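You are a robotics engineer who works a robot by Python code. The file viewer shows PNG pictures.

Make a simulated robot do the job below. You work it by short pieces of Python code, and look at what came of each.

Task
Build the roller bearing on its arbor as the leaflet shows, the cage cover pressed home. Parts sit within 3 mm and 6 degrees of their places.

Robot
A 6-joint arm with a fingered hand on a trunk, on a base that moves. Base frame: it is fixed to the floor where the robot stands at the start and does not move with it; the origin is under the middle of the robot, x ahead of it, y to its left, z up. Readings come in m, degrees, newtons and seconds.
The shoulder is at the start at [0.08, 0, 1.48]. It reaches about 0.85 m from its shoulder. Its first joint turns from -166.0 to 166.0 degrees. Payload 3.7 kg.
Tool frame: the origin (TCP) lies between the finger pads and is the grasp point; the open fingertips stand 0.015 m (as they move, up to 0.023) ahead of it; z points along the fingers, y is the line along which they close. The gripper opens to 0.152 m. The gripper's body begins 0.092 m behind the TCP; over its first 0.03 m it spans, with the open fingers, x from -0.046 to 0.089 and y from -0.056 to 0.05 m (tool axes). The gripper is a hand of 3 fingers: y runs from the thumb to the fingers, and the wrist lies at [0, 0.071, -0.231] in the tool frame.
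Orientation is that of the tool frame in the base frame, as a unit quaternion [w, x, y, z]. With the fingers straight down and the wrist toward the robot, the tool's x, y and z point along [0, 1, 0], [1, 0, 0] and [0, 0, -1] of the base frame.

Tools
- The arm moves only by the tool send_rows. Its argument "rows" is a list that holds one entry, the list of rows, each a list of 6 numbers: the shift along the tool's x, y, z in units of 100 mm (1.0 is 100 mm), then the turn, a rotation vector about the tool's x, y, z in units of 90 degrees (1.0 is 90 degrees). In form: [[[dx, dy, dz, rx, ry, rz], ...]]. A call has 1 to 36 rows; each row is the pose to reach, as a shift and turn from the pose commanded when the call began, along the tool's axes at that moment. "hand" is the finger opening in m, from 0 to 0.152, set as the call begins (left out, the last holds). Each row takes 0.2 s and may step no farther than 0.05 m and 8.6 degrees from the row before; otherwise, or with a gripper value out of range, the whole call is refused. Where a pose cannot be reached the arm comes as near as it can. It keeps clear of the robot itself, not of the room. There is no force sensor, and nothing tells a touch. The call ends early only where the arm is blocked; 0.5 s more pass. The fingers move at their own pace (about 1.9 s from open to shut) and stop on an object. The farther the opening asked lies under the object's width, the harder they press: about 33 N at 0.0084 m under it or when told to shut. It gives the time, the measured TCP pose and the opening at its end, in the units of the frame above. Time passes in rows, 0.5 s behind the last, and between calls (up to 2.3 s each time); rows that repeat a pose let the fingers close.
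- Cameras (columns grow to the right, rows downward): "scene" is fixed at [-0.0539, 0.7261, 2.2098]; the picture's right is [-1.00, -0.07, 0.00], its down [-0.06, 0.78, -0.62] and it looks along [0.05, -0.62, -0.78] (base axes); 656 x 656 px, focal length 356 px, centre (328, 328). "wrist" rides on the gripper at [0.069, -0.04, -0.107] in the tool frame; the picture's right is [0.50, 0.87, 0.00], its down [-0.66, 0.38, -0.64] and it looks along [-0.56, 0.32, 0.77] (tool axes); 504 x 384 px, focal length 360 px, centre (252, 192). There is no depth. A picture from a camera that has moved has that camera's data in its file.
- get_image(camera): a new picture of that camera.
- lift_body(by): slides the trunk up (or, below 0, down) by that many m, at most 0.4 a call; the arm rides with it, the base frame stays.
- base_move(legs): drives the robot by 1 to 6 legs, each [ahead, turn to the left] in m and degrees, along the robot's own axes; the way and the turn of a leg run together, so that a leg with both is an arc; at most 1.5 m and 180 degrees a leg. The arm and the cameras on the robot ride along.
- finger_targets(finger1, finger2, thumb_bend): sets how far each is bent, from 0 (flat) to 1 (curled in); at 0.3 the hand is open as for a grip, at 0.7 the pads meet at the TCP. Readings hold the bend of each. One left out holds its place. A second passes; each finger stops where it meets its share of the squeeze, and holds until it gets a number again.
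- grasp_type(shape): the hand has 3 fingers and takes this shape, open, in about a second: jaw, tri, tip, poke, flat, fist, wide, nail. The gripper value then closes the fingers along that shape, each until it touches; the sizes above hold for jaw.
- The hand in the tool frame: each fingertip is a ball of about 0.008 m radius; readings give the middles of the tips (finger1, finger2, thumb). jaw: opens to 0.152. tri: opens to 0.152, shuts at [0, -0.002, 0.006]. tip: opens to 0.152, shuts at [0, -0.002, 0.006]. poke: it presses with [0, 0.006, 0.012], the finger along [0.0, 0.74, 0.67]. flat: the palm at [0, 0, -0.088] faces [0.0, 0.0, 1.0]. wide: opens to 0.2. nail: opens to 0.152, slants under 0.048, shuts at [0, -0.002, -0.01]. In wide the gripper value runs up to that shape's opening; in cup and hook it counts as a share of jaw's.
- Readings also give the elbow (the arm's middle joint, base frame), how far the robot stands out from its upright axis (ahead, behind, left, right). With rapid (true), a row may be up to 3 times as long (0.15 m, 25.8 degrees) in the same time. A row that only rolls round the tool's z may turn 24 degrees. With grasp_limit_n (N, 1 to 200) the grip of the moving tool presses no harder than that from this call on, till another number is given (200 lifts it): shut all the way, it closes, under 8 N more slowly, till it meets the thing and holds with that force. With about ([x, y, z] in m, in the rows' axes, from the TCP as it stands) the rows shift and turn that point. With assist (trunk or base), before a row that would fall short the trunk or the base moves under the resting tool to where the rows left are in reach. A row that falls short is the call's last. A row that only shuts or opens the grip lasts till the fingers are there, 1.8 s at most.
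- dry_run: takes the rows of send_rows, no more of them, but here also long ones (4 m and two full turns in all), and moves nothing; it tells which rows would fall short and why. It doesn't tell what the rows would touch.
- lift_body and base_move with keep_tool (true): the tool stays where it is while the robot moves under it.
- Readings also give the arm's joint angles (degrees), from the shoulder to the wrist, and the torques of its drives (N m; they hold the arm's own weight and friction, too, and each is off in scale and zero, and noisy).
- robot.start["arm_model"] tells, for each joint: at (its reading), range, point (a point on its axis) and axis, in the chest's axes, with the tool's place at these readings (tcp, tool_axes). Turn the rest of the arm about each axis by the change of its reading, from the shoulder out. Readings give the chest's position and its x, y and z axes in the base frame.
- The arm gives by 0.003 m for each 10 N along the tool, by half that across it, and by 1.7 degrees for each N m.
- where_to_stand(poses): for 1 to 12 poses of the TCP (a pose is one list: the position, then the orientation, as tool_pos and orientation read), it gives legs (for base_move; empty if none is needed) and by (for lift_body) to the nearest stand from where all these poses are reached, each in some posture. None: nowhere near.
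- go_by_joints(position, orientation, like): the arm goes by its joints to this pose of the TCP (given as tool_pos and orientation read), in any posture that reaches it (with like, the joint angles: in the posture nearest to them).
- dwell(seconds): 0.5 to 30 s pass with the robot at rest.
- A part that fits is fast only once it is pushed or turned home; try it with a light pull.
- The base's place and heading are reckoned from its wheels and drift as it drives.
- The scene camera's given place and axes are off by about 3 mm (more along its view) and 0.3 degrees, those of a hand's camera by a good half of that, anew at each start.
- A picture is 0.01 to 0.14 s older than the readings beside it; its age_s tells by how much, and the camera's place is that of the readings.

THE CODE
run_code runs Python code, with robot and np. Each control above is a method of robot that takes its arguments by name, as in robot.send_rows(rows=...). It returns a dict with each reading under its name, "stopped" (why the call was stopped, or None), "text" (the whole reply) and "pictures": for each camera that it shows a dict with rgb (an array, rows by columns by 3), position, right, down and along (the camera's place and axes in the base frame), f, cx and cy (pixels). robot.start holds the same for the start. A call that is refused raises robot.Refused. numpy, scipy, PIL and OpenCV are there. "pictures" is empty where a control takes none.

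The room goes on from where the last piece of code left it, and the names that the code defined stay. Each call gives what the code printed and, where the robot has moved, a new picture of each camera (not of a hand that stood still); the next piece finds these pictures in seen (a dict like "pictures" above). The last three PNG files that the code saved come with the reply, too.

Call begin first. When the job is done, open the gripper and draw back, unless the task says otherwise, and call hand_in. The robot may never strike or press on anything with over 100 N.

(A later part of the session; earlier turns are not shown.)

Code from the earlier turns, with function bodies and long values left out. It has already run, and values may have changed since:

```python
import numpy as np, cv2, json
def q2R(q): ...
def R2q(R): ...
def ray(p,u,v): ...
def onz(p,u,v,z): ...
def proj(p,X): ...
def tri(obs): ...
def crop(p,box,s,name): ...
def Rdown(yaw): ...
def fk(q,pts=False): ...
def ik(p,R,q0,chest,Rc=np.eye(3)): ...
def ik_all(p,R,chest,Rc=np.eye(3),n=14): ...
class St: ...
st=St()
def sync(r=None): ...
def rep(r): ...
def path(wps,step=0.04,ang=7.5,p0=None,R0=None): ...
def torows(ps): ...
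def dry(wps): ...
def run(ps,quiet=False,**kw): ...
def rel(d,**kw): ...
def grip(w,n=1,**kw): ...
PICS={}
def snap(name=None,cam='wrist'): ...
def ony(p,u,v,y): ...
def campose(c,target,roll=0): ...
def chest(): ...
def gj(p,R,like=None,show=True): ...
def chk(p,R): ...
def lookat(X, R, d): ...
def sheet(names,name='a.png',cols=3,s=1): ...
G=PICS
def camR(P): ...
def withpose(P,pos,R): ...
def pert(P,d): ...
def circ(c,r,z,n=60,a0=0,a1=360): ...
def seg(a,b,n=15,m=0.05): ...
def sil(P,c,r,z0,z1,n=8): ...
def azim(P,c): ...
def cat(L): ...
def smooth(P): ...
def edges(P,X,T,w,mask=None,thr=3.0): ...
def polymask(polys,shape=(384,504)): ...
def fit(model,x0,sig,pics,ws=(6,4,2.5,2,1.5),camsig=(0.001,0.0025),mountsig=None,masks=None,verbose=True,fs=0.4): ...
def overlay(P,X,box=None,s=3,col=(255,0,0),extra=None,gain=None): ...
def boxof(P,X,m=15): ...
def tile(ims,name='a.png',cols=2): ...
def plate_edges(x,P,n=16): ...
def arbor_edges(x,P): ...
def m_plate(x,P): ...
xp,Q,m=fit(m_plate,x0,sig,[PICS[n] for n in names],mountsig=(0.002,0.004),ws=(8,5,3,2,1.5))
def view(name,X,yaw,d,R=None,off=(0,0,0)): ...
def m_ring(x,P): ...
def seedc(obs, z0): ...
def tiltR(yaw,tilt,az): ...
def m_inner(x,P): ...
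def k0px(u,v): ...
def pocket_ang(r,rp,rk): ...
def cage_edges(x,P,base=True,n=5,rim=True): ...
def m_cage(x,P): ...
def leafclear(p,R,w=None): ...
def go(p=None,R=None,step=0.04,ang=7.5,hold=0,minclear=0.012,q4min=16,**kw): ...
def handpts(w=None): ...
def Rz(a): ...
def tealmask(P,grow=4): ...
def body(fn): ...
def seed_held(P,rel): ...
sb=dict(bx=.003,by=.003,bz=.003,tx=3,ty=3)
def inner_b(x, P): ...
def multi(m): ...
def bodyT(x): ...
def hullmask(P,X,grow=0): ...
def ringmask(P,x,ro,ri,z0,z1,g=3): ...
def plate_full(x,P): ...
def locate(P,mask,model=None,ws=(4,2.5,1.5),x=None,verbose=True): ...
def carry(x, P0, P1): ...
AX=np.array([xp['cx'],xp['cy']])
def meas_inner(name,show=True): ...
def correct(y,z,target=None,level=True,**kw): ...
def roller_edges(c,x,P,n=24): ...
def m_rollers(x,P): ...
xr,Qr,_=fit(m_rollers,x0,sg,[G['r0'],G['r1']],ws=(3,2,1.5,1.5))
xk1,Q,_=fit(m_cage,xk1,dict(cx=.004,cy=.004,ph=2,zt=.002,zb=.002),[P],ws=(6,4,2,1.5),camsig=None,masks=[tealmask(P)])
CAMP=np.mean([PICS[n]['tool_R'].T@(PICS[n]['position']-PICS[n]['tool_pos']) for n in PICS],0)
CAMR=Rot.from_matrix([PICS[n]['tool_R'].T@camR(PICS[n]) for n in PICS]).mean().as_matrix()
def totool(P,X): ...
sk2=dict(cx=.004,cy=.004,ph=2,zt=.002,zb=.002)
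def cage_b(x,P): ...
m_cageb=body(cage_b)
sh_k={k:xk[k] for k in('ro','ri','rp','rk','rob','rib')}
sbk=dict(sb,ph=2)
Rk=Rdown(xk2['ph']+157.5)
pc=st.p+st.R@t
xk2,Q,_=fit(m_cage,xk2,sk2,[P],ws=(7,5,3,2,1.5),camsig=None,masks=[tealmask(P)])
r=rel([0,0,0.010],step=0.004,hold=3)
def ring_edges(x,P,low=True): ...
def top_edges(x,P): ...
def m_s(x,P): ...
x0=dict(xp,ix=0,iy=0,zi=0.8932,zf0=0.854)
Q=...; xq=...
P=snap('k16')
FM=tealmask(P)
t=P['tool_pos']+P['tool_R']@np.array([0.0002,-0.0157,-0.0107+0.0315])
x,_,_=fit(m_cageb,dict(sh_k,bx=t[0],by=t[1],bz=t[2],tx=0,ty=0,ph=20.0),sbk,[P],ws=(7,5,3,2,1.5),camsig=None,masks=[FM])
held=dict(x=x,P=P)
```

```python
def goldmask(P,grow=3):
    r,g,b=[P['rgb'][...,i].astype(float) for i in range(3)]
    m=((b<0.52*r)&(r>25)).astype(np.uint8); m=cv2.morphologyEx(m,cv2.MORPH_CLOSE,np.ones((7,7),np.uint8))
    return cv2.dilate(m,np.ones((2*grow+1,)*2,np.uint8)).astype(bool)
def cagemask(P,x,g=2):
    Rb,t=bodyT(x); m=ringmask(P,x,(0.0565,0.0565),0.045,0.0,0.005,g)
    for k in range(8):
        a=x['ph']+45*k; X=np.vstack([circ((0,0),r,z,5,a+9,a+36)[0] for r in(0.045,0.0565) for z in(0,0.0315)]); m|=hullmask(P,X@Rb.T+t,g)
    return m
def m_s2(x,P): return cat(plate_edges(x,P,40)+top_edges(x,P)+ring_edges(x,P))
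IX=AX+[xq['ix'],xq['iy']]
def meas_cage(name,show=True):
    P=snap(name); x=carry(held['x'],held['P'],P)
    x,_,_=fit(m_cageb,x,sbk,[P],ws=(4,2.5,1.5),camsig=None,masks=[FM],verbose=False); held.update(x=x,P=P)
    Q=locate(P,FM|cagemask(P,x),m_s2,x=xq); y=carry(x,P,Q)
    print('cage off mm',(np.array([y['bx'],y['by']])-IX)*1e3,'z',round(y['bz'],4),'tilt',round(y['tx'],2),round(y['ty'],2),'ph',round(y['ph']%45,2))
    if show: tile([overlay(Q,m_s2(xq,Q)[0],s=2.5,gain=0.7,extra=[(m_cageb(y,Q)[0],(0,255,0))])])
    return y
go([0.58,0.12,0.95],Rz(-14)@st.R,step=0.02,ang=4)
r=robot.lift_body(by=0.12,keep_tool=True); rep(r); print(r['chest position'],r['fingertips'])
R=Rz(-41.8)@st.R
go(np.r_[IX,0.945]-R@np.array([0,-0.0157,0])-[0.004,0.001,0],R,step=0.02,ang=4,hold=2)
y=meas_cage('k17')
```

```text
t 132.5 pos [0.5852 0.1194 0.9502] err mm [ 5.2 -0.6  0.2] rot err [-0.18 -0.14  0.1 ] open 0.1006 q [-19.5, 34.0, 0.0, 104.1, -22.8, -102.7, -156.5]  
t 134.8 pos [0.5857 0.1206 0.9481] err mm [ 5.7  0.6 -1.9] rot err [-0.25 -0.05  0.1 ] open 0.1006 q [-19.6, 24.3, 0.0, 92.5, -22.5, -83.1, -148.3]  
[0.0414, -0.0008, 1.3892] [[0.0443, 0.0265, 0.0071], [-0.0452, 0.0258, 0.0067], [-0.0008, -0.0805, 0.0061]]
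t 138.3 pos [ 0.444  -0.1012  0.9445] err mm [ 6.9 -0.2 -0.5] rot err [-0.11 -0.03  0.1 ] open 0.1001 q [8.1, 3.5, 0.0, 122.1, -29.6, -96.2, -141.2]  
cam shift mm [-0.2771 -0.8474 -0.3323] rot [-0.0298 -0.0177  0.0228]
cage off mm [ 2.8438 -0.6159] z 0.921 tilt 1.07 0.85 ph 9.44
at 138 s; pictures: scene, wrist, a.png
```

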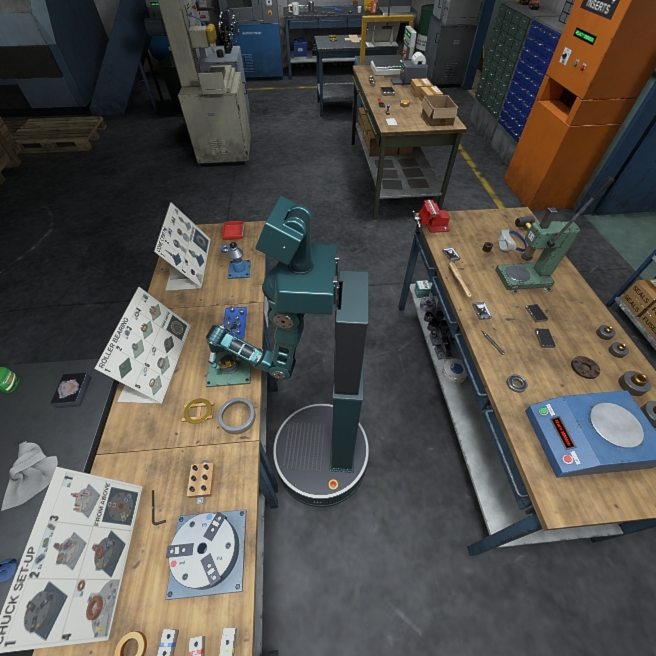

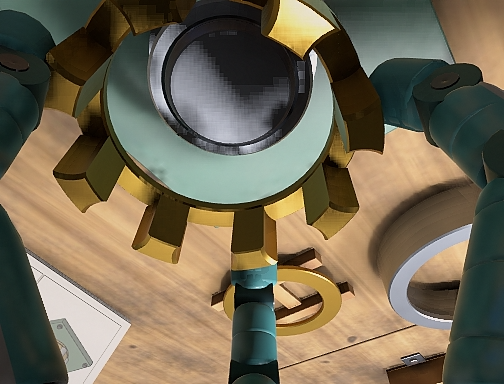

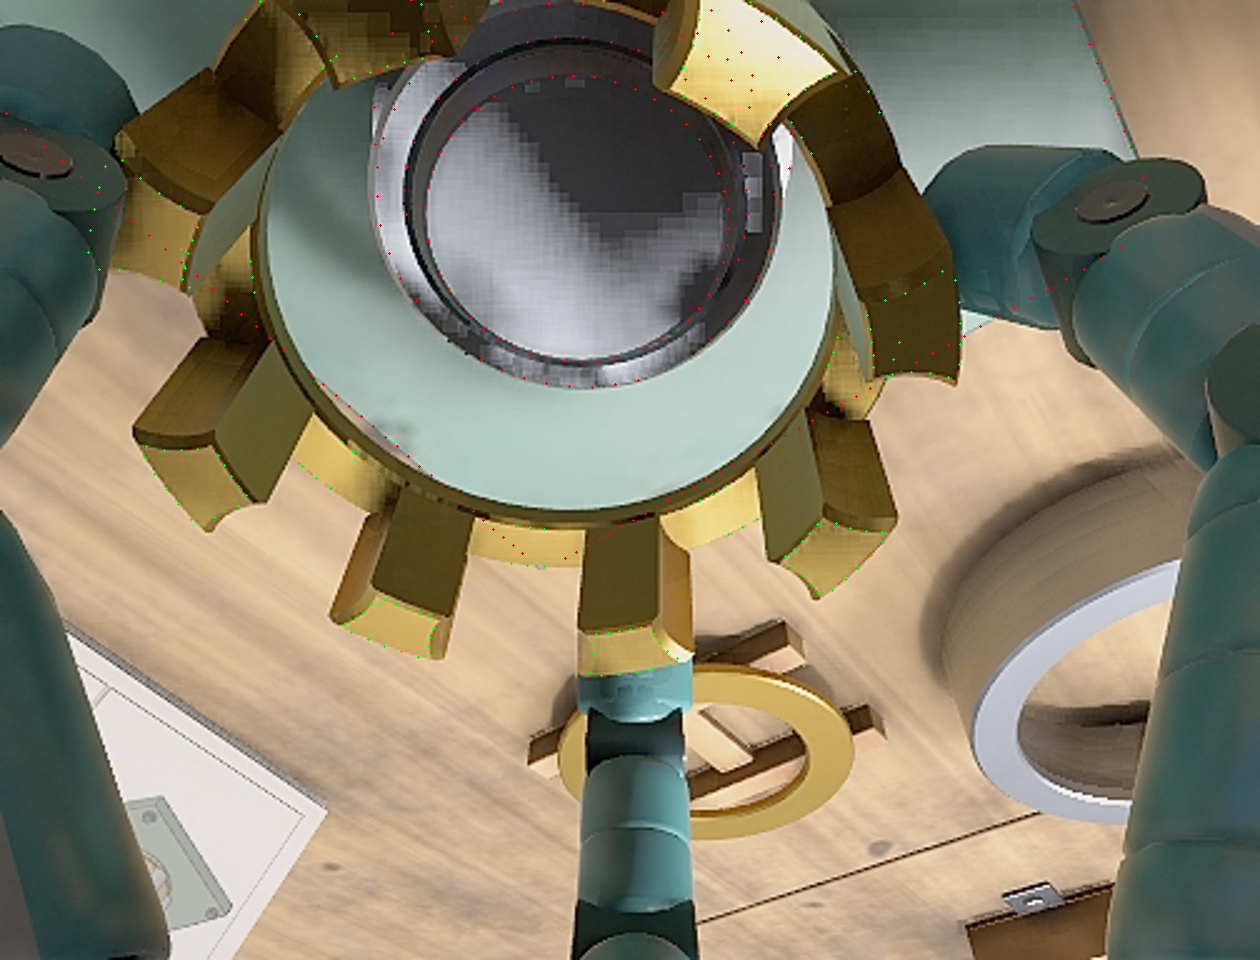

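```python
def resync(): st.p=np.array(st.last['tool_pos'])
resync()
for i,z in enumerate((0.90,0.875,0.8635)):
    r=correct(y,z,target=IX,step=0.006,hold=1); print(r['joint torques']); y=meas_cage(f'k2{i}')
```

```text
t 139.6 pos [ 0.4406 -0.0995  0.9237] err mm [-0.2  0.6  0.6] rot err [-0.13  0.04  0.21] open 0.1001 q [7.2, 0.6, 0.0, 119.9, -30.9, -91.1, -138.0]  
[-0.41, 8.97, -0.27, 7.16, -0.84, 0.84, -0.04]
cam shift mm [-0.3882 -0.1475 -0.3678] rot [ 0.0239 -0.0377 -0.0236]
cage off mm [-0.2072 -0.2621] z 0.8987 tilt 0.0 0.0 ph 9.52
t 140.9 pos [ 0.4402 -0.1001  0.9001] err mm [-0.8 -0.2  0.7] rot err [-0.13  0.04  0.1 ] open 0.1001 q [7.1, -0.8, 0.0, 116.1, -30.9, -86.7, -135.3]  
[-0.23, 7.85, -0.11, 6.9, -0.72, 0.88, -0.09]
cam shift mm [ 0.8815 -0.0909 -0.5389] rot [-0.0144 -0.1068 -0.0141]
cage off mm [-0.0267  0.3518] z 0.8755 tilt 0.0 0.0 ph 9.52
t 141.7 pos [ 0.4399 -0.1001  0.886 ] err mm [-1.1  0.1 -1.5] rot err [-0.13  0.04  0.1 ] open 0.1001 q [7.2, -1.4, 0.0, 114.0, -31.0, -84.2, -133.9]  
[-0.96, 7.54, -0.37, 7.47, -0.83, 0.87, -0.01]
cam shift mm [-0.1853  0.4627 -2.0614] rot [-0.056  -0.0857  0.0659]
cage off mm [-0.3953  0.0213] z 0.8629 tilt 0.92 0.12 ph 9.52
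at 142 s; pictures: scene, wrist, a.png
```

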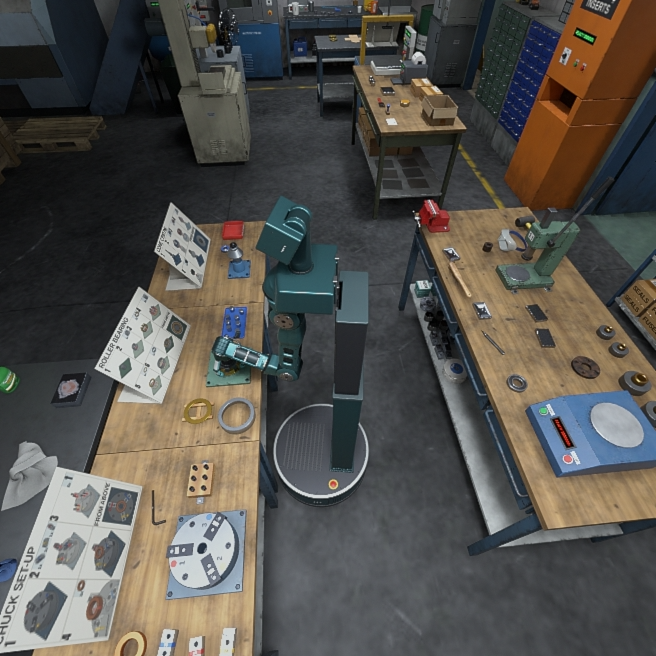

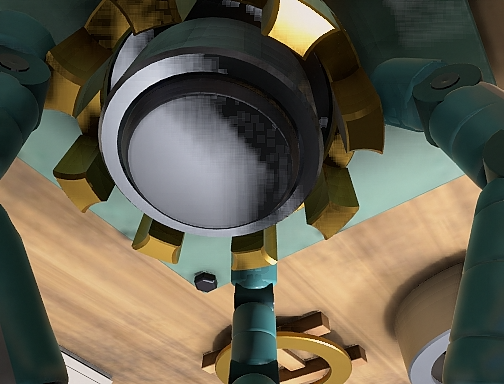

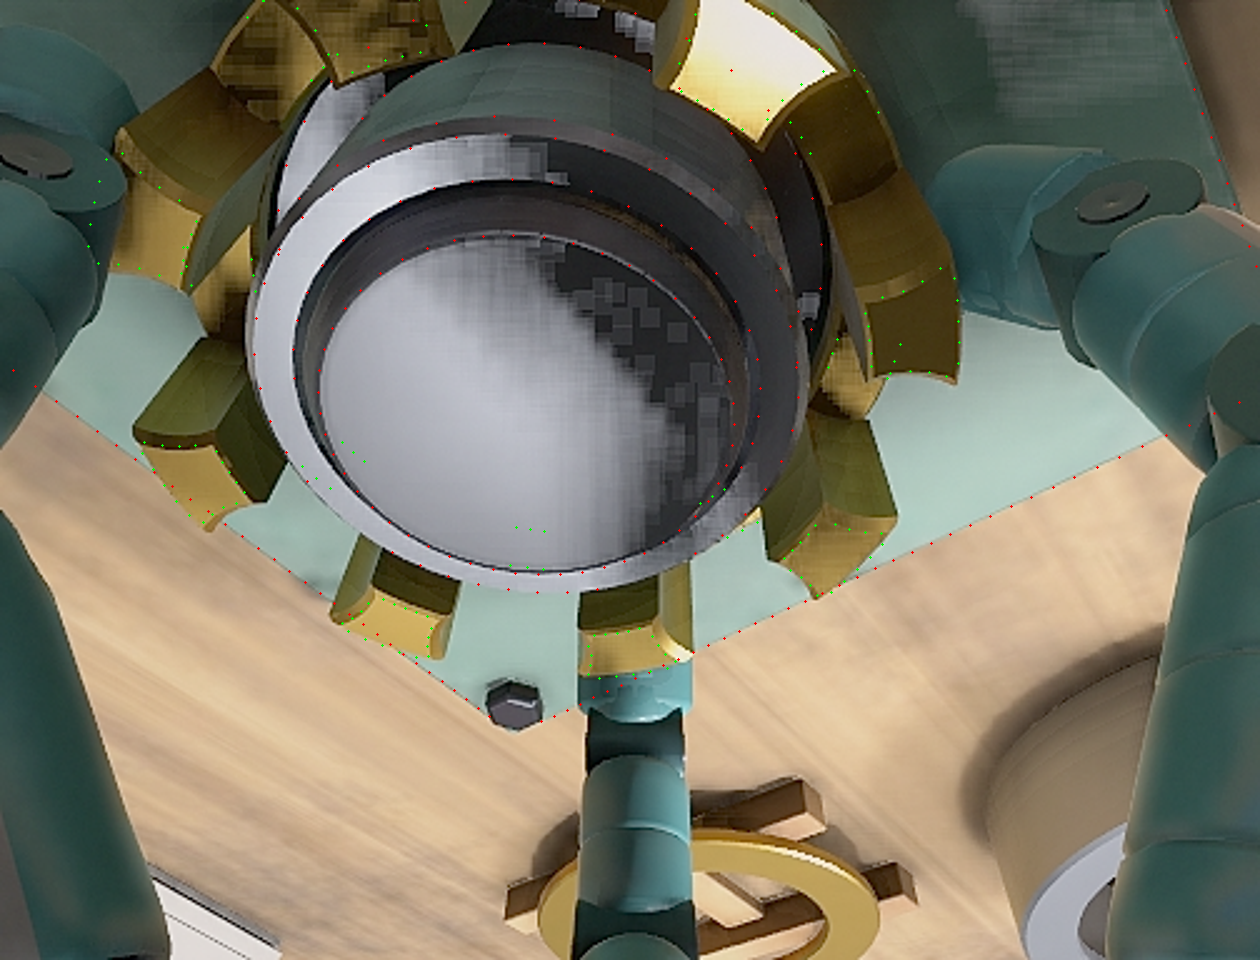

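```python
def orth(M): 
    U,_,V=np.linalg.svd(M); return U@V
def camR(P): return orth(np.stack([P['right'],P['down'],P['along']],1))
y=meas_cage('k23',False)
r=correct(y,0.8565,target=IX,step=0.002,hold=1); print(r['joint torques']); y=meas_cage('k24',False)
r=rel([0,0,0.8525-y['bz']],step=0.002,hold=1); print(r['joint torques']); y=meas_cage('k25')
```

```text
cam shift mm [-0.2178  0.4447 -2.1431] rot [-0.0387 -0.1067  0.0517]
cage off mm [-0.3691  0.0229] z 0.8629 tilt 0.11 -0.0 ph 9.51
t 142.8 pos [ 0.4408 -0.1     0.8796] err mm [-0.6  0.2 -1.5] rot err [-0.01  0.03  0.1 ] open 0.1001 q [7.0, -1.7, 0.0, 112.8, -31.2, -83.1, -133.0]  
[-0.57, 8.01, -0.13, 6.99, -0.83, 0.84, -0.05]
cam shift mm [-0.3284  0.6476 -0.756 ] rot [-0.0269 -0.0856  0.0968]
cage off mm [-0.0012  0.8662] z 0.8561 tilt 0.19 0.08 ph 9.54
t 143.5 pos [ 0.441  -0.0993  0.8779] err mm [-0.4  0.9  0.5] rot err [-0.06 -0.22  0.1 ] open 0.1001 q [7.1, -1.8, 0.0, 112.4, -31.2, -82.6, -132.8]  
[-0.53, 6.5, -0.44, 6.39, -0.71, 0.33, -0.12]
cam shift mm [-0.6103  0.2038 -1.0468] rot [-0.093  -0.1535  0.0996]
cage off mm [0.2999 0.7267] z 0.8547 tilt 0.11 0.09 ph 9.54
at 144 s; pictures: scene, wrist, a.png
```

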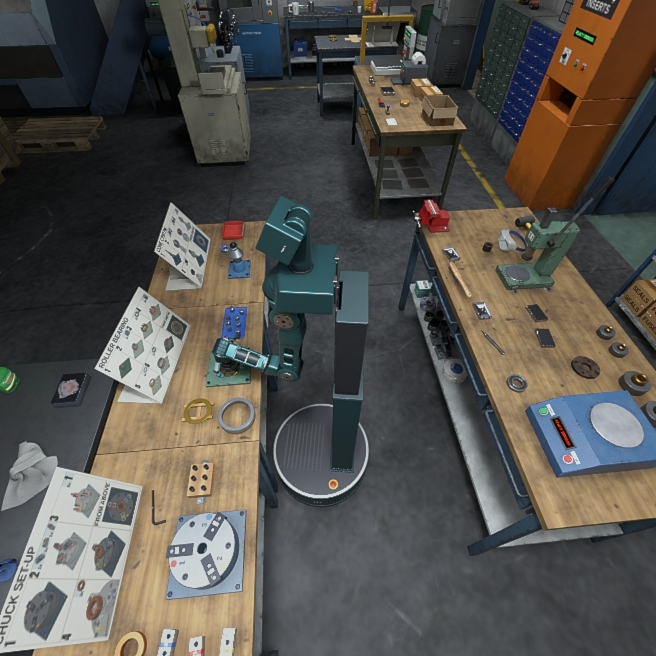

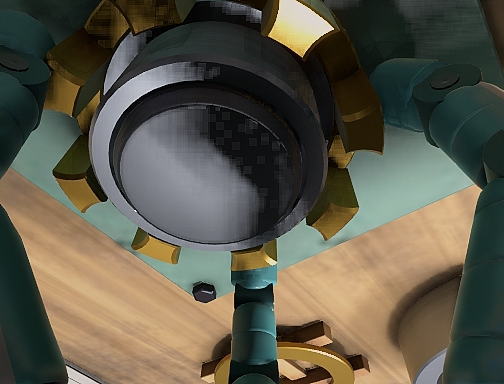

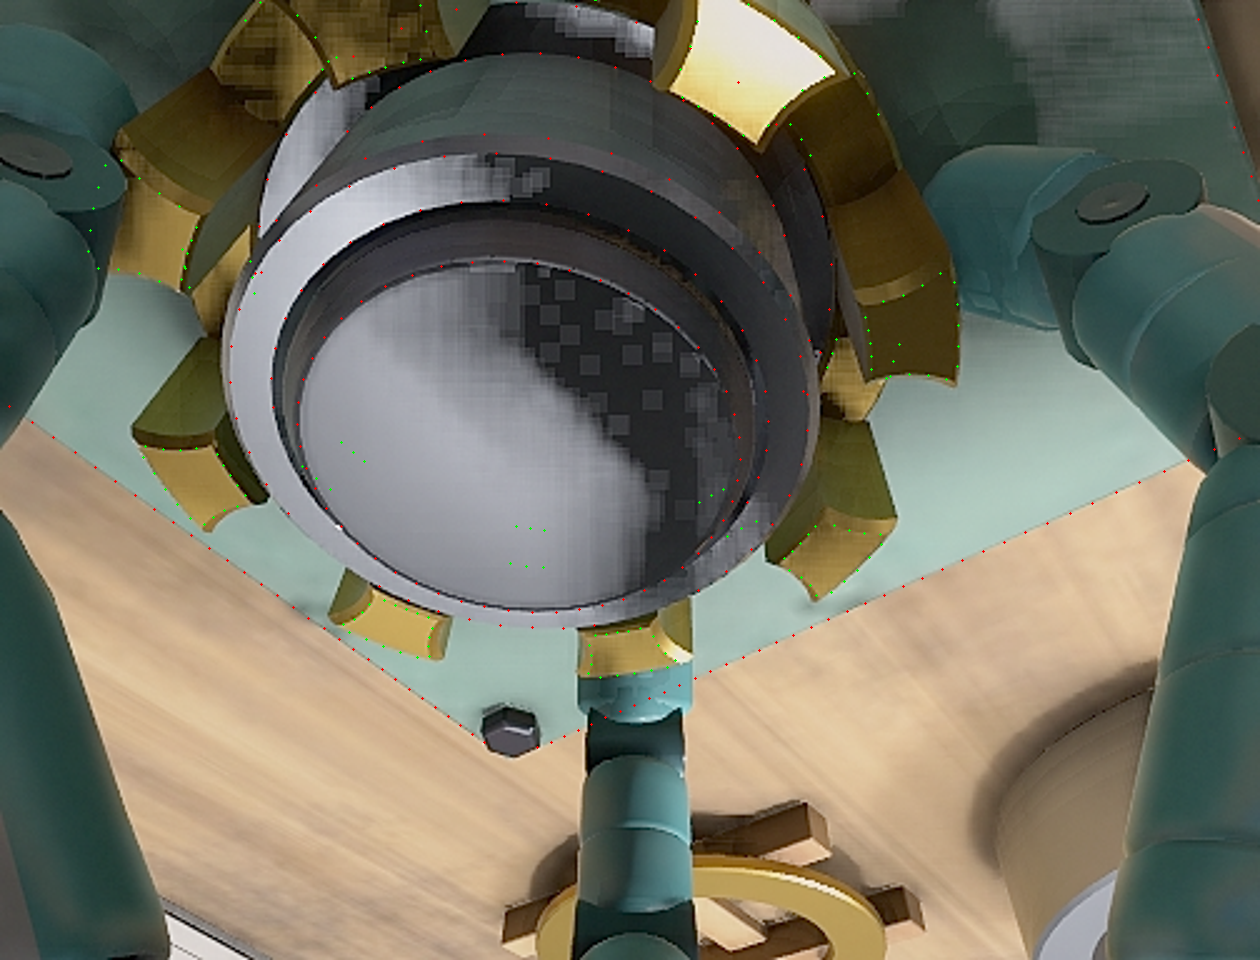

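```python
rel([-0.0002,-0.0005,0.001],hold=1); y=meas_cage('k26',False)
r=robot.finger_targets(finger1=0.40,finger2=0.40,thumb_bend=0.27); st.last=r
r=robot.dwell(seconds=0.6); st.last=r; print(r['fingertips'])
rel([0,0,0.06],step=0.012)
R=Rdown(130); go(lookat([*AX,0.875],R,0.235),R,hold=4,hand=0.152); snap('s1')
R=Rdown(95); go(lookat([*AX,0.875],R,0.23),R,hold=2); snap('s2')
def m_s3(x,P):
    k=dict(sh_k,cx=x['cx']+x['kx'],cy=x['cy']+x['ky'],ph=x['ph'],zt=x['kz'],zb=x['kz']-0.0267)
    return cat(plate_edges(x,P,30)+top_edges(x,P)+ring_edges(x,P,False)+cage_edges(k,P,False))
xq.update(kx=0.0002,ky=-0.0002,ph=9.5,kz=0.886)
xq,Q,_=fit(m_s3,xq,dict(ix=.0005,iy=.0005,kx=.001,ky=.001,ph=2,kz=.002),[G['s1'],G['s2']],ws=(4,2.5,1.5,1.5),camsig=(0.0015,0.0025))
tile([overlay(P,m_s3(xq,P)[0],(130,70,380,300),s=3.6,gain=0.7) for P in Q],'a.png')
```

```text
t 144.0 pos [ 0.44   -0.1007  0.8787] err mm [-1.2  0.   0.3] rot err [-0.01  0.04  0.21] open 0.1 q [7.3, -1.8, 0.0, 112.6, -31.1, -82.7, -133.1]  
cam shift mm [ 0.7272  1.0622 -0.5662] rot [-0.0379 -0.0919  0.0511]
cage off mm [-0.666  -0.0753] z 0.8548 tilt 0.04 0.2 ph 9.63
[[0.0561, 0.0331, 0.006], [-0.0552, 0.0331, 0.0056], [-0.0004, -0.0888, 0.0037]]
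t 147.3 pos [ 0.4402 -0.1003  0.9379] err mm [-1.   0.4 -0.5] rot err [-0.2  -0.14  0.21] open 0.1197 q [7.1, 1.7, 0.0, 122.5, -31.0, -94.1, -139.8]  
t 148.8 pos [ 0.4244 -0.1805  0.9474] err mm [-0.4 -0.2 -0.5] rot err [ 0.08 -0.22  0.13] open 0.152 q [26.1, 3.5, 0.0, 122.8, -15.0, -88.7, -160.8]  
t 150.3 pos [ 0.3938 -0.1514  0.9454] err mm [0.7 0.8 1.3] rot err [-0.32 -0.47 -0.07] open 0.152 q [16.6, 1.6, 0.0, 124.5, -38.3, -104.7, -128.8]  
{'ix': (-0.0001, 0.00011), 'iy': (-0.00058, 0.00011), 'kx': (-0.00043, 0.00011), 'ky': (-0.00026, 0.00014), 'ph': (9.47743, 0.08835), 'kz': (0.88572, 0.00018)}
med res [(0.2, 377), (0.23, 376)]
at 150 s; pictures: scene, wrist, a.png
```

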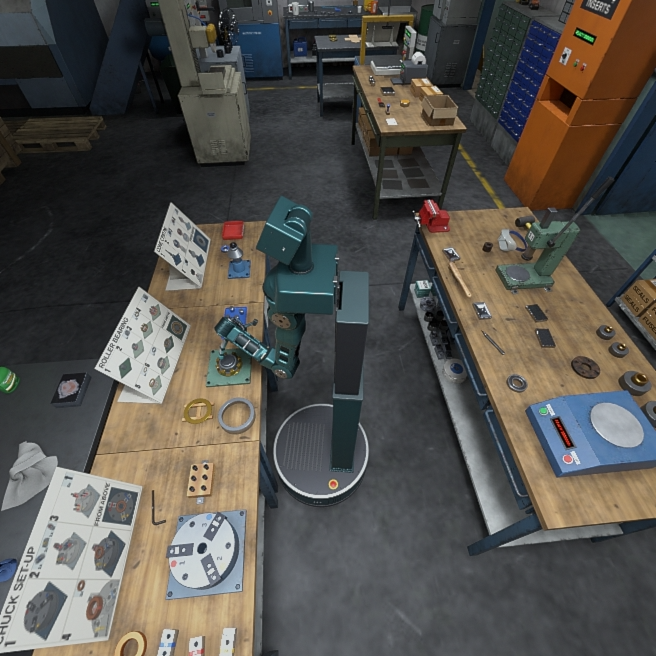

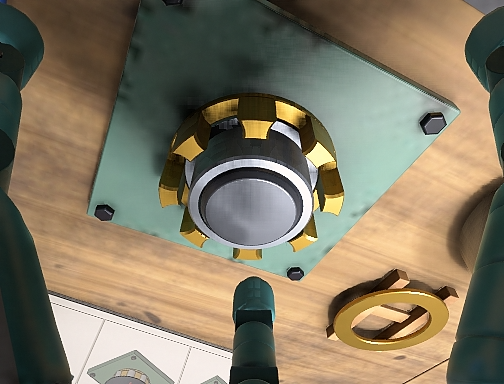

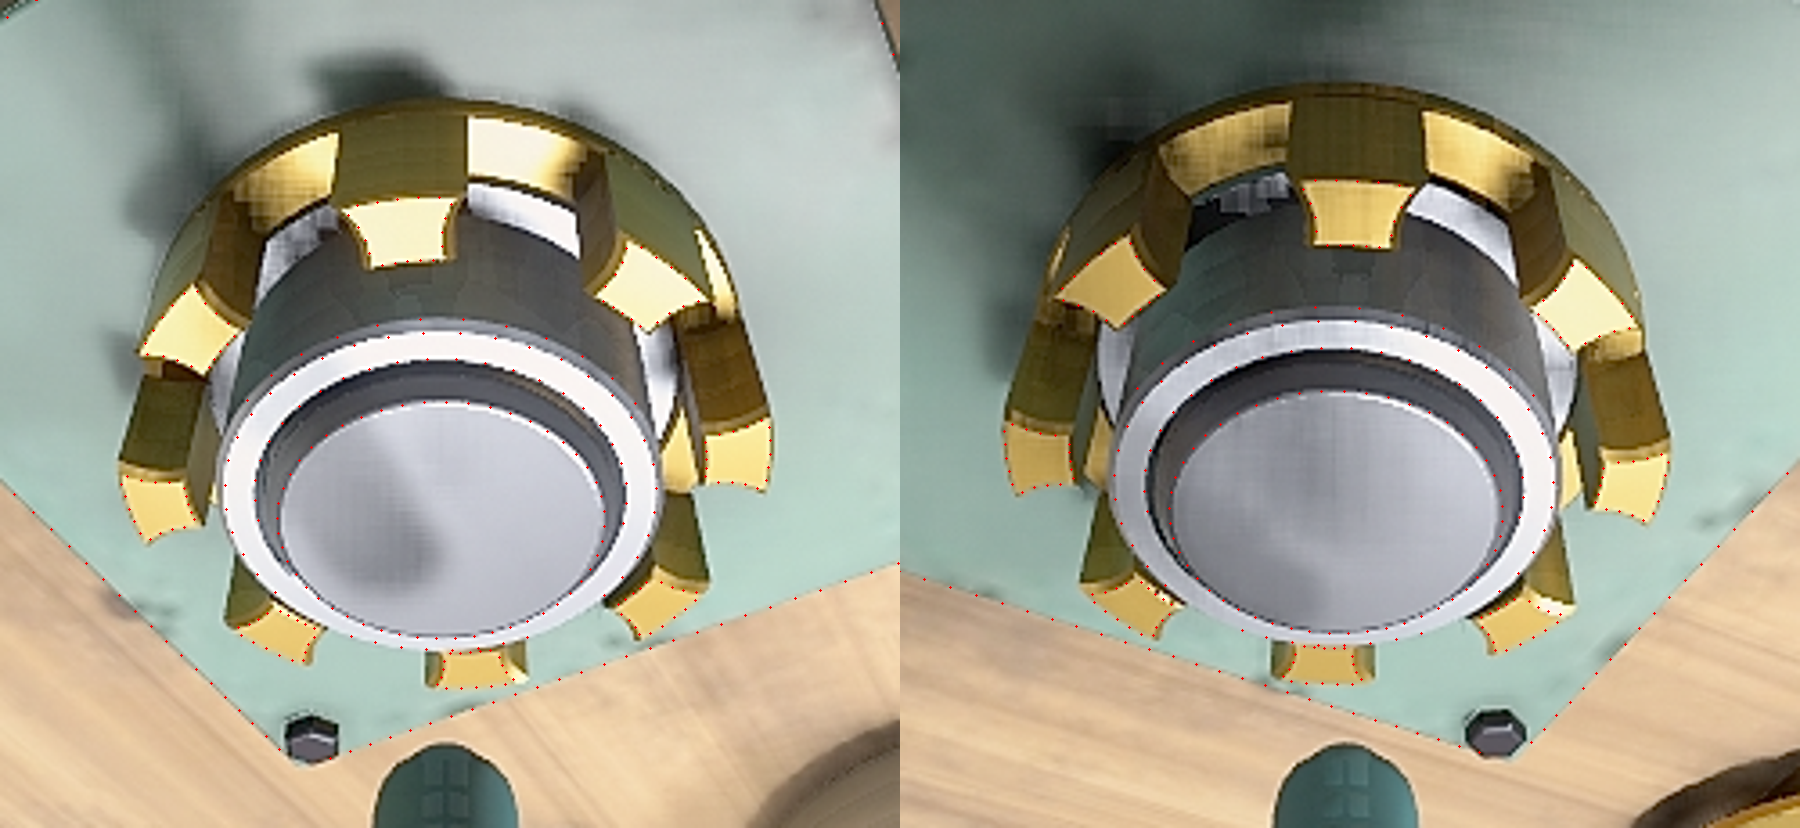

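```python
RP={i:np.array([xr[f'x{i}'],xr[f'y{i}']]) for i in range(8)}
def rclear(i,yaw,left):
    m=1
    for a in (yaw+180,yaw+60,yaw-60):
        d=np.array([np.cos(np.radians(a)),np.sin(np.radians(a))])
        for j in left:
            if j==i: continue
            v=RP[j]-RP[i]; s=np.clip(v@d,0.020,0.036); m=min(m,np.linalg.norm(v-s*d)-0.012-0.011)
    return m
def azof(X): return np.degrees(np.arctan2(X[1],X[0]-0.12))
left=list(range(8)); plan=[]
while left:
    opts=[(min(rclear(i,azof(RP[i])+d,left),0.012)-abs(d-140)*2e-5,i,azof(RP[i])+d,d) for i in left for d in range(105,163,3)]
    b=max(opts); plan.append(b); left.remove(b[1]); print(np.round(b,4))
PK={k:xq['ph']+45*k for k in range(8)}
c,Rc=chest(); print(c)
for k,ph in PK.items():
    X=AX+0.0507*np.array([np.cos(np.radians(ph)),np.sin(np.radians(ph))]); 
    for ch in (1.39,1.45):
        ok=[y_ for y_ in range(30,180,5) if all(ik([*X,z],Rdown(y_),[10,0,0,110,-35,-90,-130],[c[0],c[1],ch])[1]<1e-4 for z in(0.90,0.945))]
        print(k,round(ph),'ideal',round((ph+60)%120),ch,ok[0],ok[-1])
```

```text
[  0.0114   3.      83.8368 135.    ]
[  0.012    7.      92.9776 141.    ]
[  0.0018   4.      68.3313 108.    ]
[  0.0042   0.      63.079  105.    ]
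[  0.0012   6.      88.3731 132.    ]
[  0.0067   5.      81.3474 123.    ]
[  0.0117   2.     108.9437 156.    ]
[  0.012    1.      95.6948 141.    ]
[ 0.04   -0.0003  1.3899]
0 9 ideal 69 1.39 80 155
0 9 ideal 69 1.45 65 155
1 54 ideal 114 1.39 90 160
1 54 ideal 114 1.45 75 160
2 99 ideal 39 1.39 95 160
2 99 ideal 39 1.45 80 160
3 144 ideal 84 1.39 95 155
3 144 ideal 84 1.45 75 155
4 189 ideal 9 1.39 85 145
4 189 ideal 9 1.45 70 150
5 234 ideal 54 1.39 80 140
5 234 ideal 54 1.45 60 145
6 279 ideal 99 1.39 75 145
6 279 ideal 99 1.45 60 145
7 324 ideal 24 1.39 75 150
7 324 ideal 24 1.45 60 150
at 150 s; pictures: none, as the robot has not moved
```

```python
resync()
def roller_b(x,P):   # origin at the roller's top centre
    c=np.zeros(2); az=azim(P,c)
    return cat([circ(c,x['rt'],0,28),circ(c,x['r'],-x['rc'],10,az-55,az+55),circ(c,x['r'],-x['L'],12,az-65,az+65),sil(P,c,x['r'],-x['L'],-0.001,8)])
m_rollb=body(roller_b)
sh_r=dict(rt=0.0111,r=0.0121,rc=0.001,L=0.0252)
i=3; Rr=Rdown(84)
go([0.45,-0.30,0.95],Rdown(90),hand=0.038)
go(np.r_[RP[i],0.905]-Rr@np.array([0,0,0]),Rr,hold=2); print(st.last['fingertips'])
P=snap('r2')
tile([overlay(P,m_rollers(xr,P)[0],s=2.5,gain=0.7)])
```

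```text
t 151.7 pos [ 0.4468 -0.3009  0.9494] err mm [-3.2 -0.9 -0.6] rot err [-0.11 -0.34  0.34] open 0.081 q [35.1, 20.6, 0.0, 98.6, -31.6, -92.6, -134.4]  
t 153.6 pos [ 0.4669 -0.4332  0.9047] err mm [-1.8 -0.1 -0.3] rot err [-0.    0.    0.16] open 0.0387 q [45.7, 39.2, 0.0, 55.8, -31.6, -69.9, -125.4]  
[[0.0234, 0.0129, 0.0063], [-0.0225, 0.0128, 0.0059], [0.0001, -0.0278, 0.0057]]
at 154 s; pictures: scene, wrist, a.png
```

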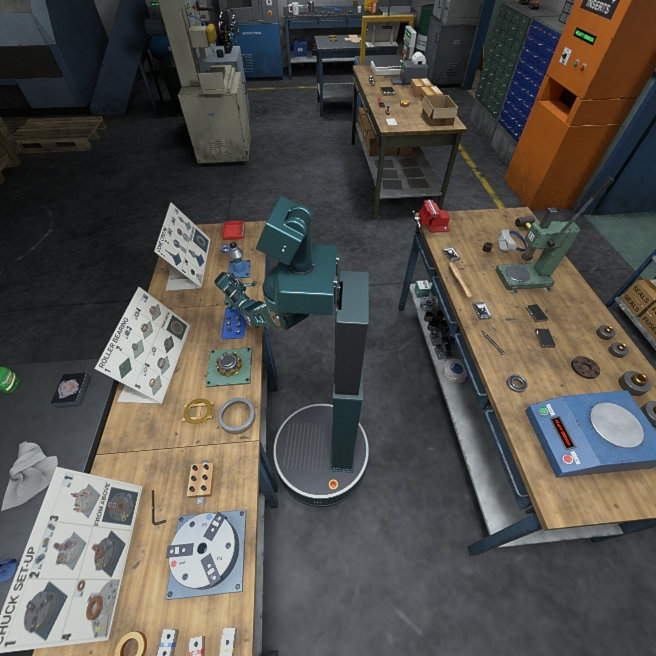

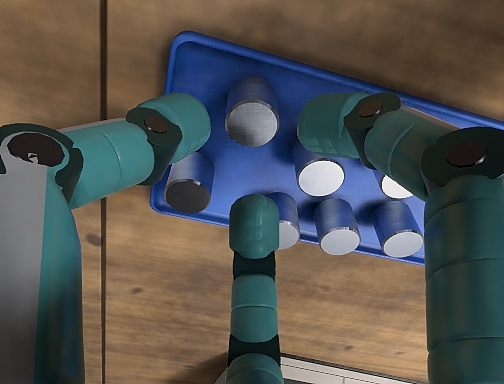

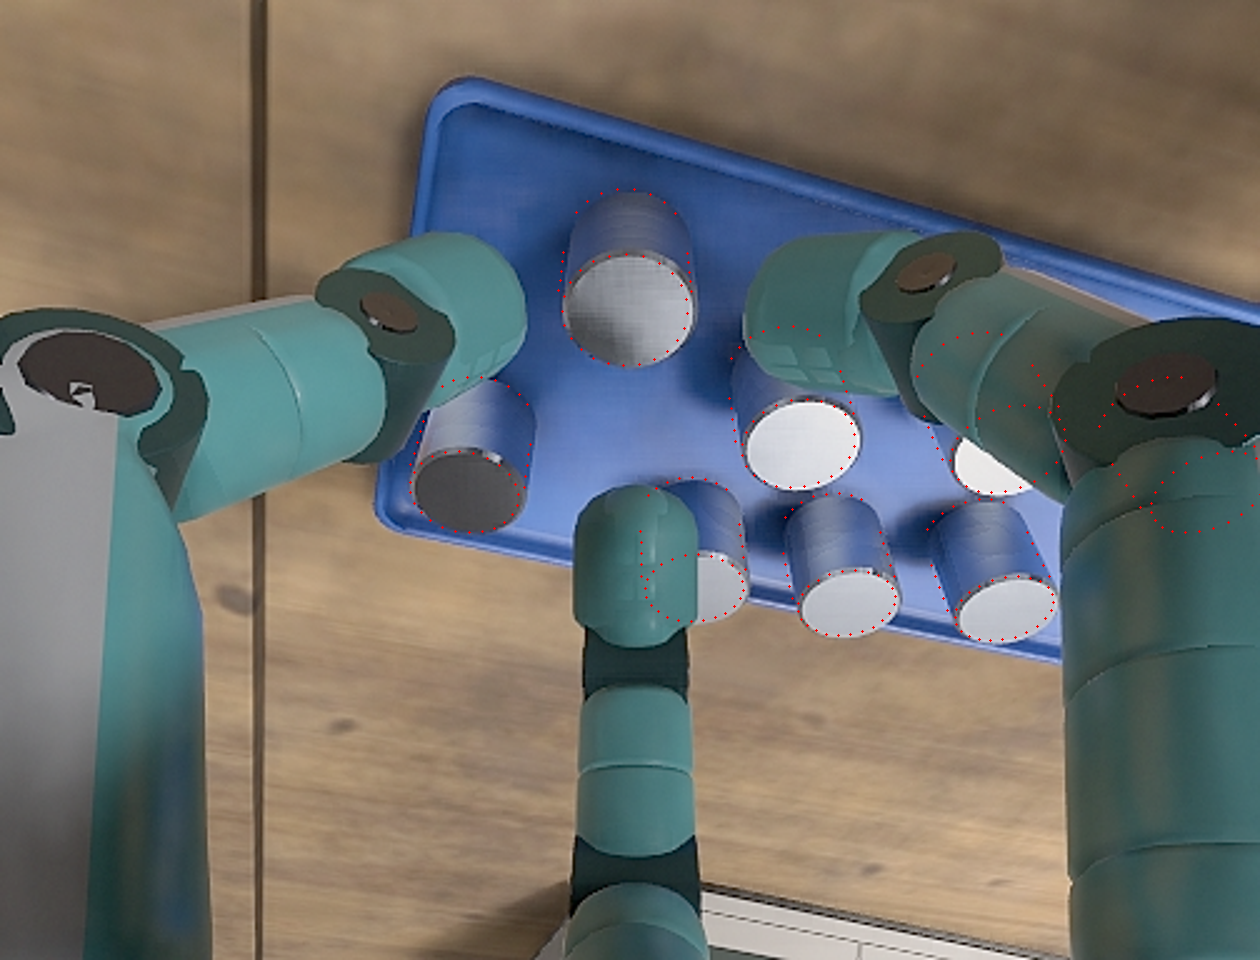

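```python
def tool2world(P,X): return np.array(P['position'])+(np.atleast_2d(X)-CAMP)@(camR(P)@CAMR.T).T
def fingermask(P,grow=2):
    r,g,b=[P['rgb'][...,i].astype(float) for i in range(3)]
    m=((g>r*1.2+1)&(b>r*1.1)&(g>b*0.88)).astype(np.uint8)
    m=cv2.morphologyEx(m,cv2.MORPH_OPEN,np.ones((3,3),np.uint8)); m=cv2.morphologyEx(m,cv2.MORPH_CLOSE,np.ones((7,7),np.uint8))
    return cv2.dilate(m,np.ones((2*grow+1,2*grow+1),np.uint8)).astype(bool)
def meas_standing(i,name,guess=None,ws=(6,4,2.5,1.5),shape=False):
    P=snap(name); g=np.r_[RP[i],0.8677] if guess is None else guess
    sg=dict(bx=.003,by=.003,bz=.002)
    if shape: sg.update(rt=.0005,rc=.0005,L=.001)
    x,_,_=fit(m_rollb,dict(sh_r,bx=g[0],by=g[1],bz=g[2],tx=0,ty=0),sg,[P],ws=ws,camsig=None,masks=[fingermask(P)])
    t=totool(P,bodyT(x)[1]); print('roller top in tool mm',t*1e3); return x,t,P
x,t,P=meas_standing(3,'r3')
GC=np.array([0.0,0.0015,0.002])
go(st.p+st.R@(t-GC)+[0,0,0.015],step=0.01)
rel([0,0,-0.015],step=0.005,hold=1)
x,t,P=meas_standing(3,'r4',shape=True)
tips=np.array(st.last['fingertips'])
def ball(P,c,r=0.008):
    d=c-P['position']; d/=np.linalg.norm(d); a=np.cross(d,[0,0,1]); a/=np.linalg.norm(a); b=np.cross(d,a); th=np.linspace(0,6.28,30)[:,None]
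    return np.vstack([c+r*(np.cos(th)*a+np.sin(th)*b),c])
tile([overlay(P,m_rollb(x,P)[0],(110,70,400,290),s=5,gain=0.7,extra=[(ball(P,c),(255,255,0)) for c in tool2world(P,tips)])])
```

```text
{'bx': (0.46796, 0.00029), 'by': (-0.43241, 0.00015), 'bz': (0.86907, 0.00064)}
med res [(0.13, 66)]
roller top in tool mm [-0.8018  0.7605 34.4047]
t 154.3 pos [ 0.4698 -0.4341  0.8876] err mm [ 0.4 -0.2  0. ] rot err [-0.    0.    0.16] open 0.0387 q [45.6, 40.1, 0.0, 50.2, -32.7, -66.0, -122.7]  
t 155.3 pos [ 0.469  -0.4349  0.8709] err mm [-0.4 -1.  -1.7] rot err [-0.11  0.01  0.16] open 0.0387 q [45.7, 41.2, 0.0, 44.4, -33.9, -62.0, -119.9]  
{'rt': (0.01109, 9e-05), 'rc': (0.00096, 0.00025), 'L': (0.02504, 0.00044), 'bx': (0.46744, 0.00045), 'by': (-0.43176, 0.00023), 'bz': (0.87118, 0.0007)}
med res [(0.11, 66)]
roller top in tool mm [1.9596 2.557  0.0269]
at 155 s; pictures: scene, wrist, a.png
```

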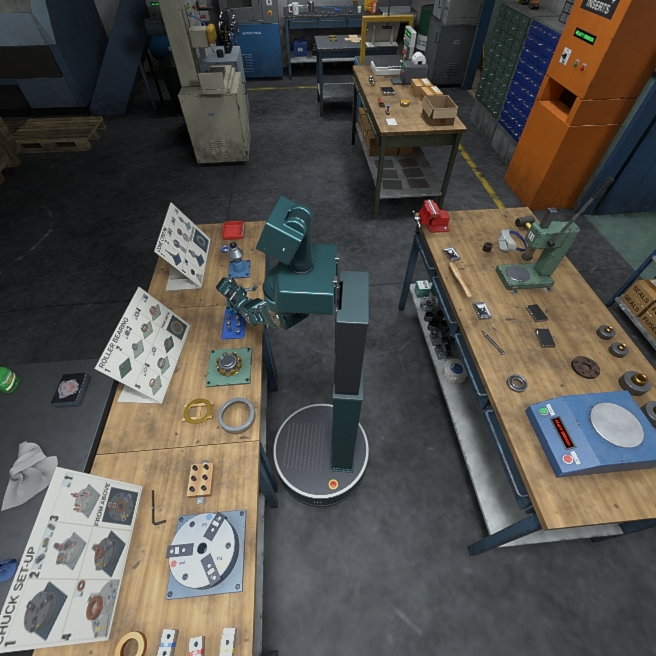

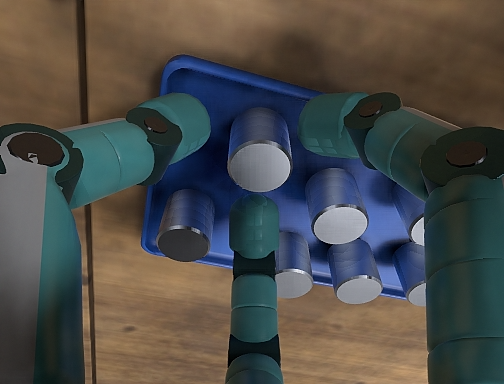

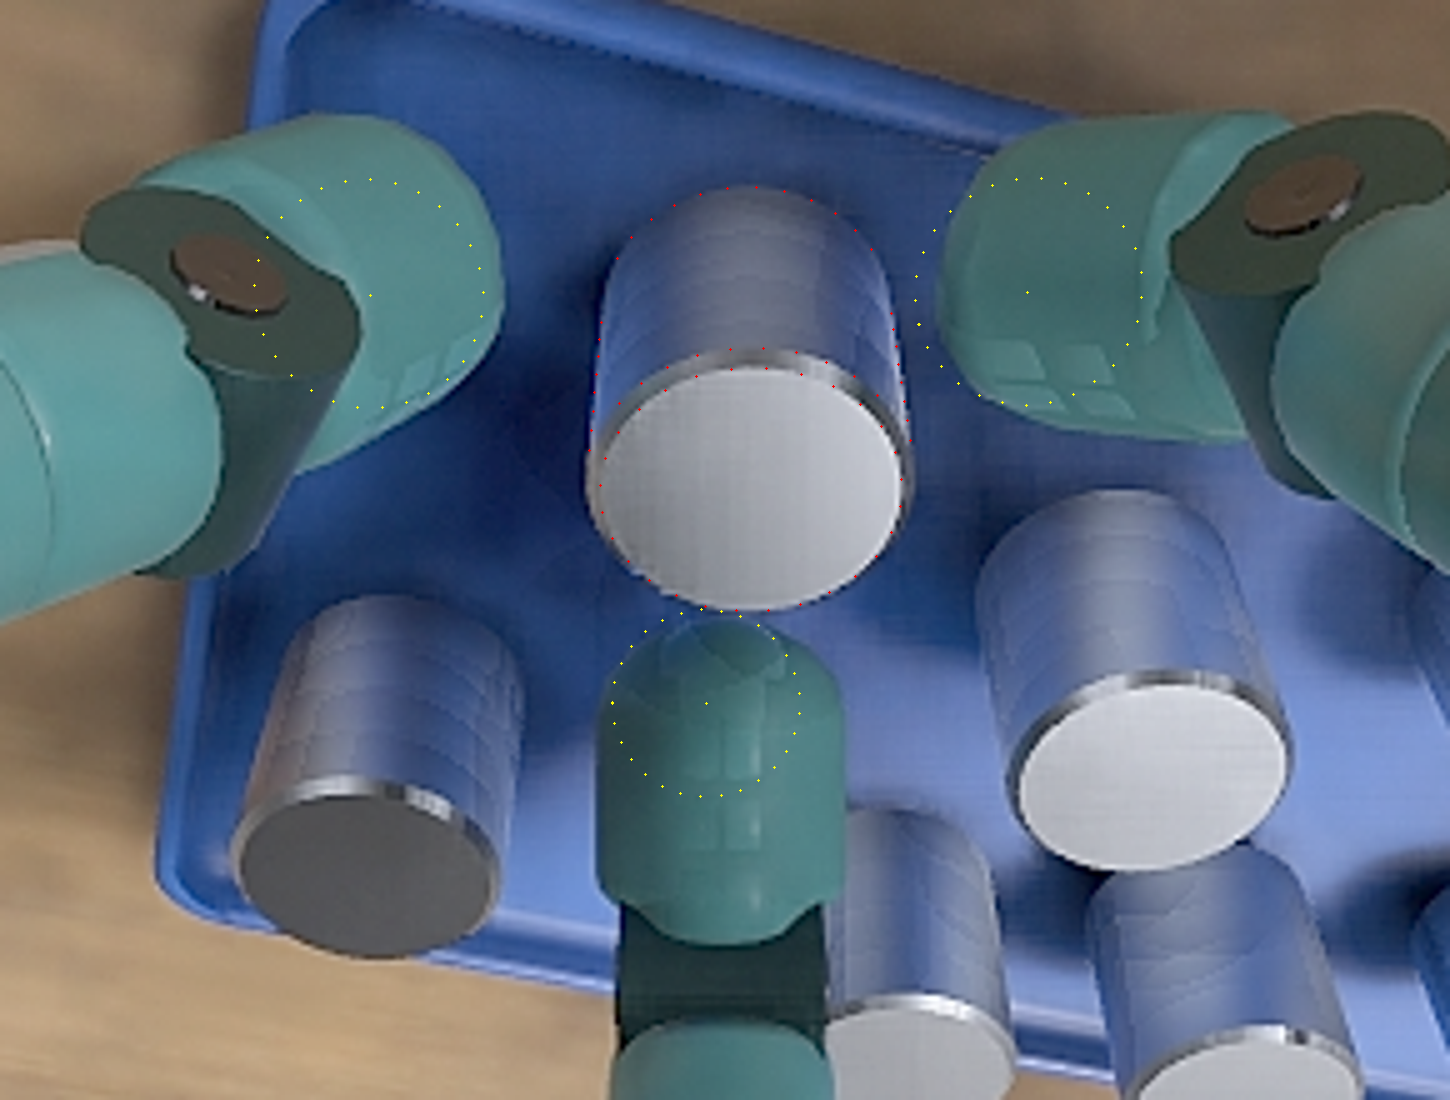

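```python
GC=np.array([0.0007,0.0013,0.0015])
go(st.p+st.R@(t-GC),hold=1)
x,t,P=meas_standing(3,'r5',guess=bodyT(x)[1])
r=grip(0.010,n=4,grasp_limit_n=10); print(r['fingertips'],r['bend'])
x,t,P=meas_standing(3,'r6',guess=tool2world(snap(),GC)[0])
r=rel([0,0,0.04],step=0.008); print(r['fingertips'])
P=snap('r7'); g=tool2world(P,t)[0]; FM=fingermask(P)
x,_,_=fit(m_rollb,dict(sh_r,bx=g[0],by=g[1],bz=g[2],tx=0,ty=0),sb,[P],ws=(4,2.5,1.5),camsig=None,masks=[FM]); print(totool(P,bodyT(x)[1])*1e3)
held=dict(x=x,P=P)
tile([overlay(PICS['r6'],None,(150,70,360,270),s=4.5,gain=0.7),overlay(P,m_rollb(x,P)[0],(150,70,360,270),s=4.5,gain=0.7)])
```

```text
t 155.9 pos [ 0.4671 -0.4324  0.8716] err mm [-1.2  0.2 -2.5] rot err [-0.    0.    0.16] open 0.0387 q [45.6, 40.2, 0.0, 46.6, -33.6, -63.1, -120.6]  
{'bx': (0.46676, 0.00026), 'by': (-0.43131, 0.00013), 'bz': (0.86935, 0.00045)}
med res [(0.13, 64)]
roller top in tool mm [-0.0114 -0.0036  1.03  ]
t 157.6 pos [ 0.4672 -0.4329  0.8722] err mm [-1.1 -0.3 -1.9] rot err [-0.    0.    0.16] open 0.0222 q [45.6, 40.3, 0.0, 46.6, -33.6, -63.1, -120.6]  
[[0.0155, 0.0094, 0.0047], [-0.0161, 0.0097, 0.0054], [-0.0001, -0.0171, 0.005]] [0.65, 0.65, 0.64]
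{'bx': (0.46684, 0.0004), 'by': (-0.43013, 0.00022), 'bz': (0.8704, 0.00071)}
med res [(0.29, 33)]
roller top in tool mm [0.4844 1.6484 0.1721]
t 159.1 pos [ 0.4671 -0.4336  0.9125] err mm [-1.2 -1.  -1.6] rot err [-0.    0.    0.16] open 0.0224 q [45.6, 39.3, 0.0, 57.4, -31.3, -71.4, -126.3]  
[[0.0155, 0.0094, 0.0047], [-0.0156, 0.0096, 0.0063], [-0.0001, -0.0171, 0.005]]
{'bx': (0.46641, 0.00051), 'by': (-0.43259, 0.00032), 'bz': (0.91546, 0.00095), 'tx': (0.92234, 0.74949), 'ty': (0.17889, 0.50832)}
med res [(0.11, 30)]
[ 0.9627  1.2259 -1.1557]
at 159 s; pictures: scene, wrist, a.png
```

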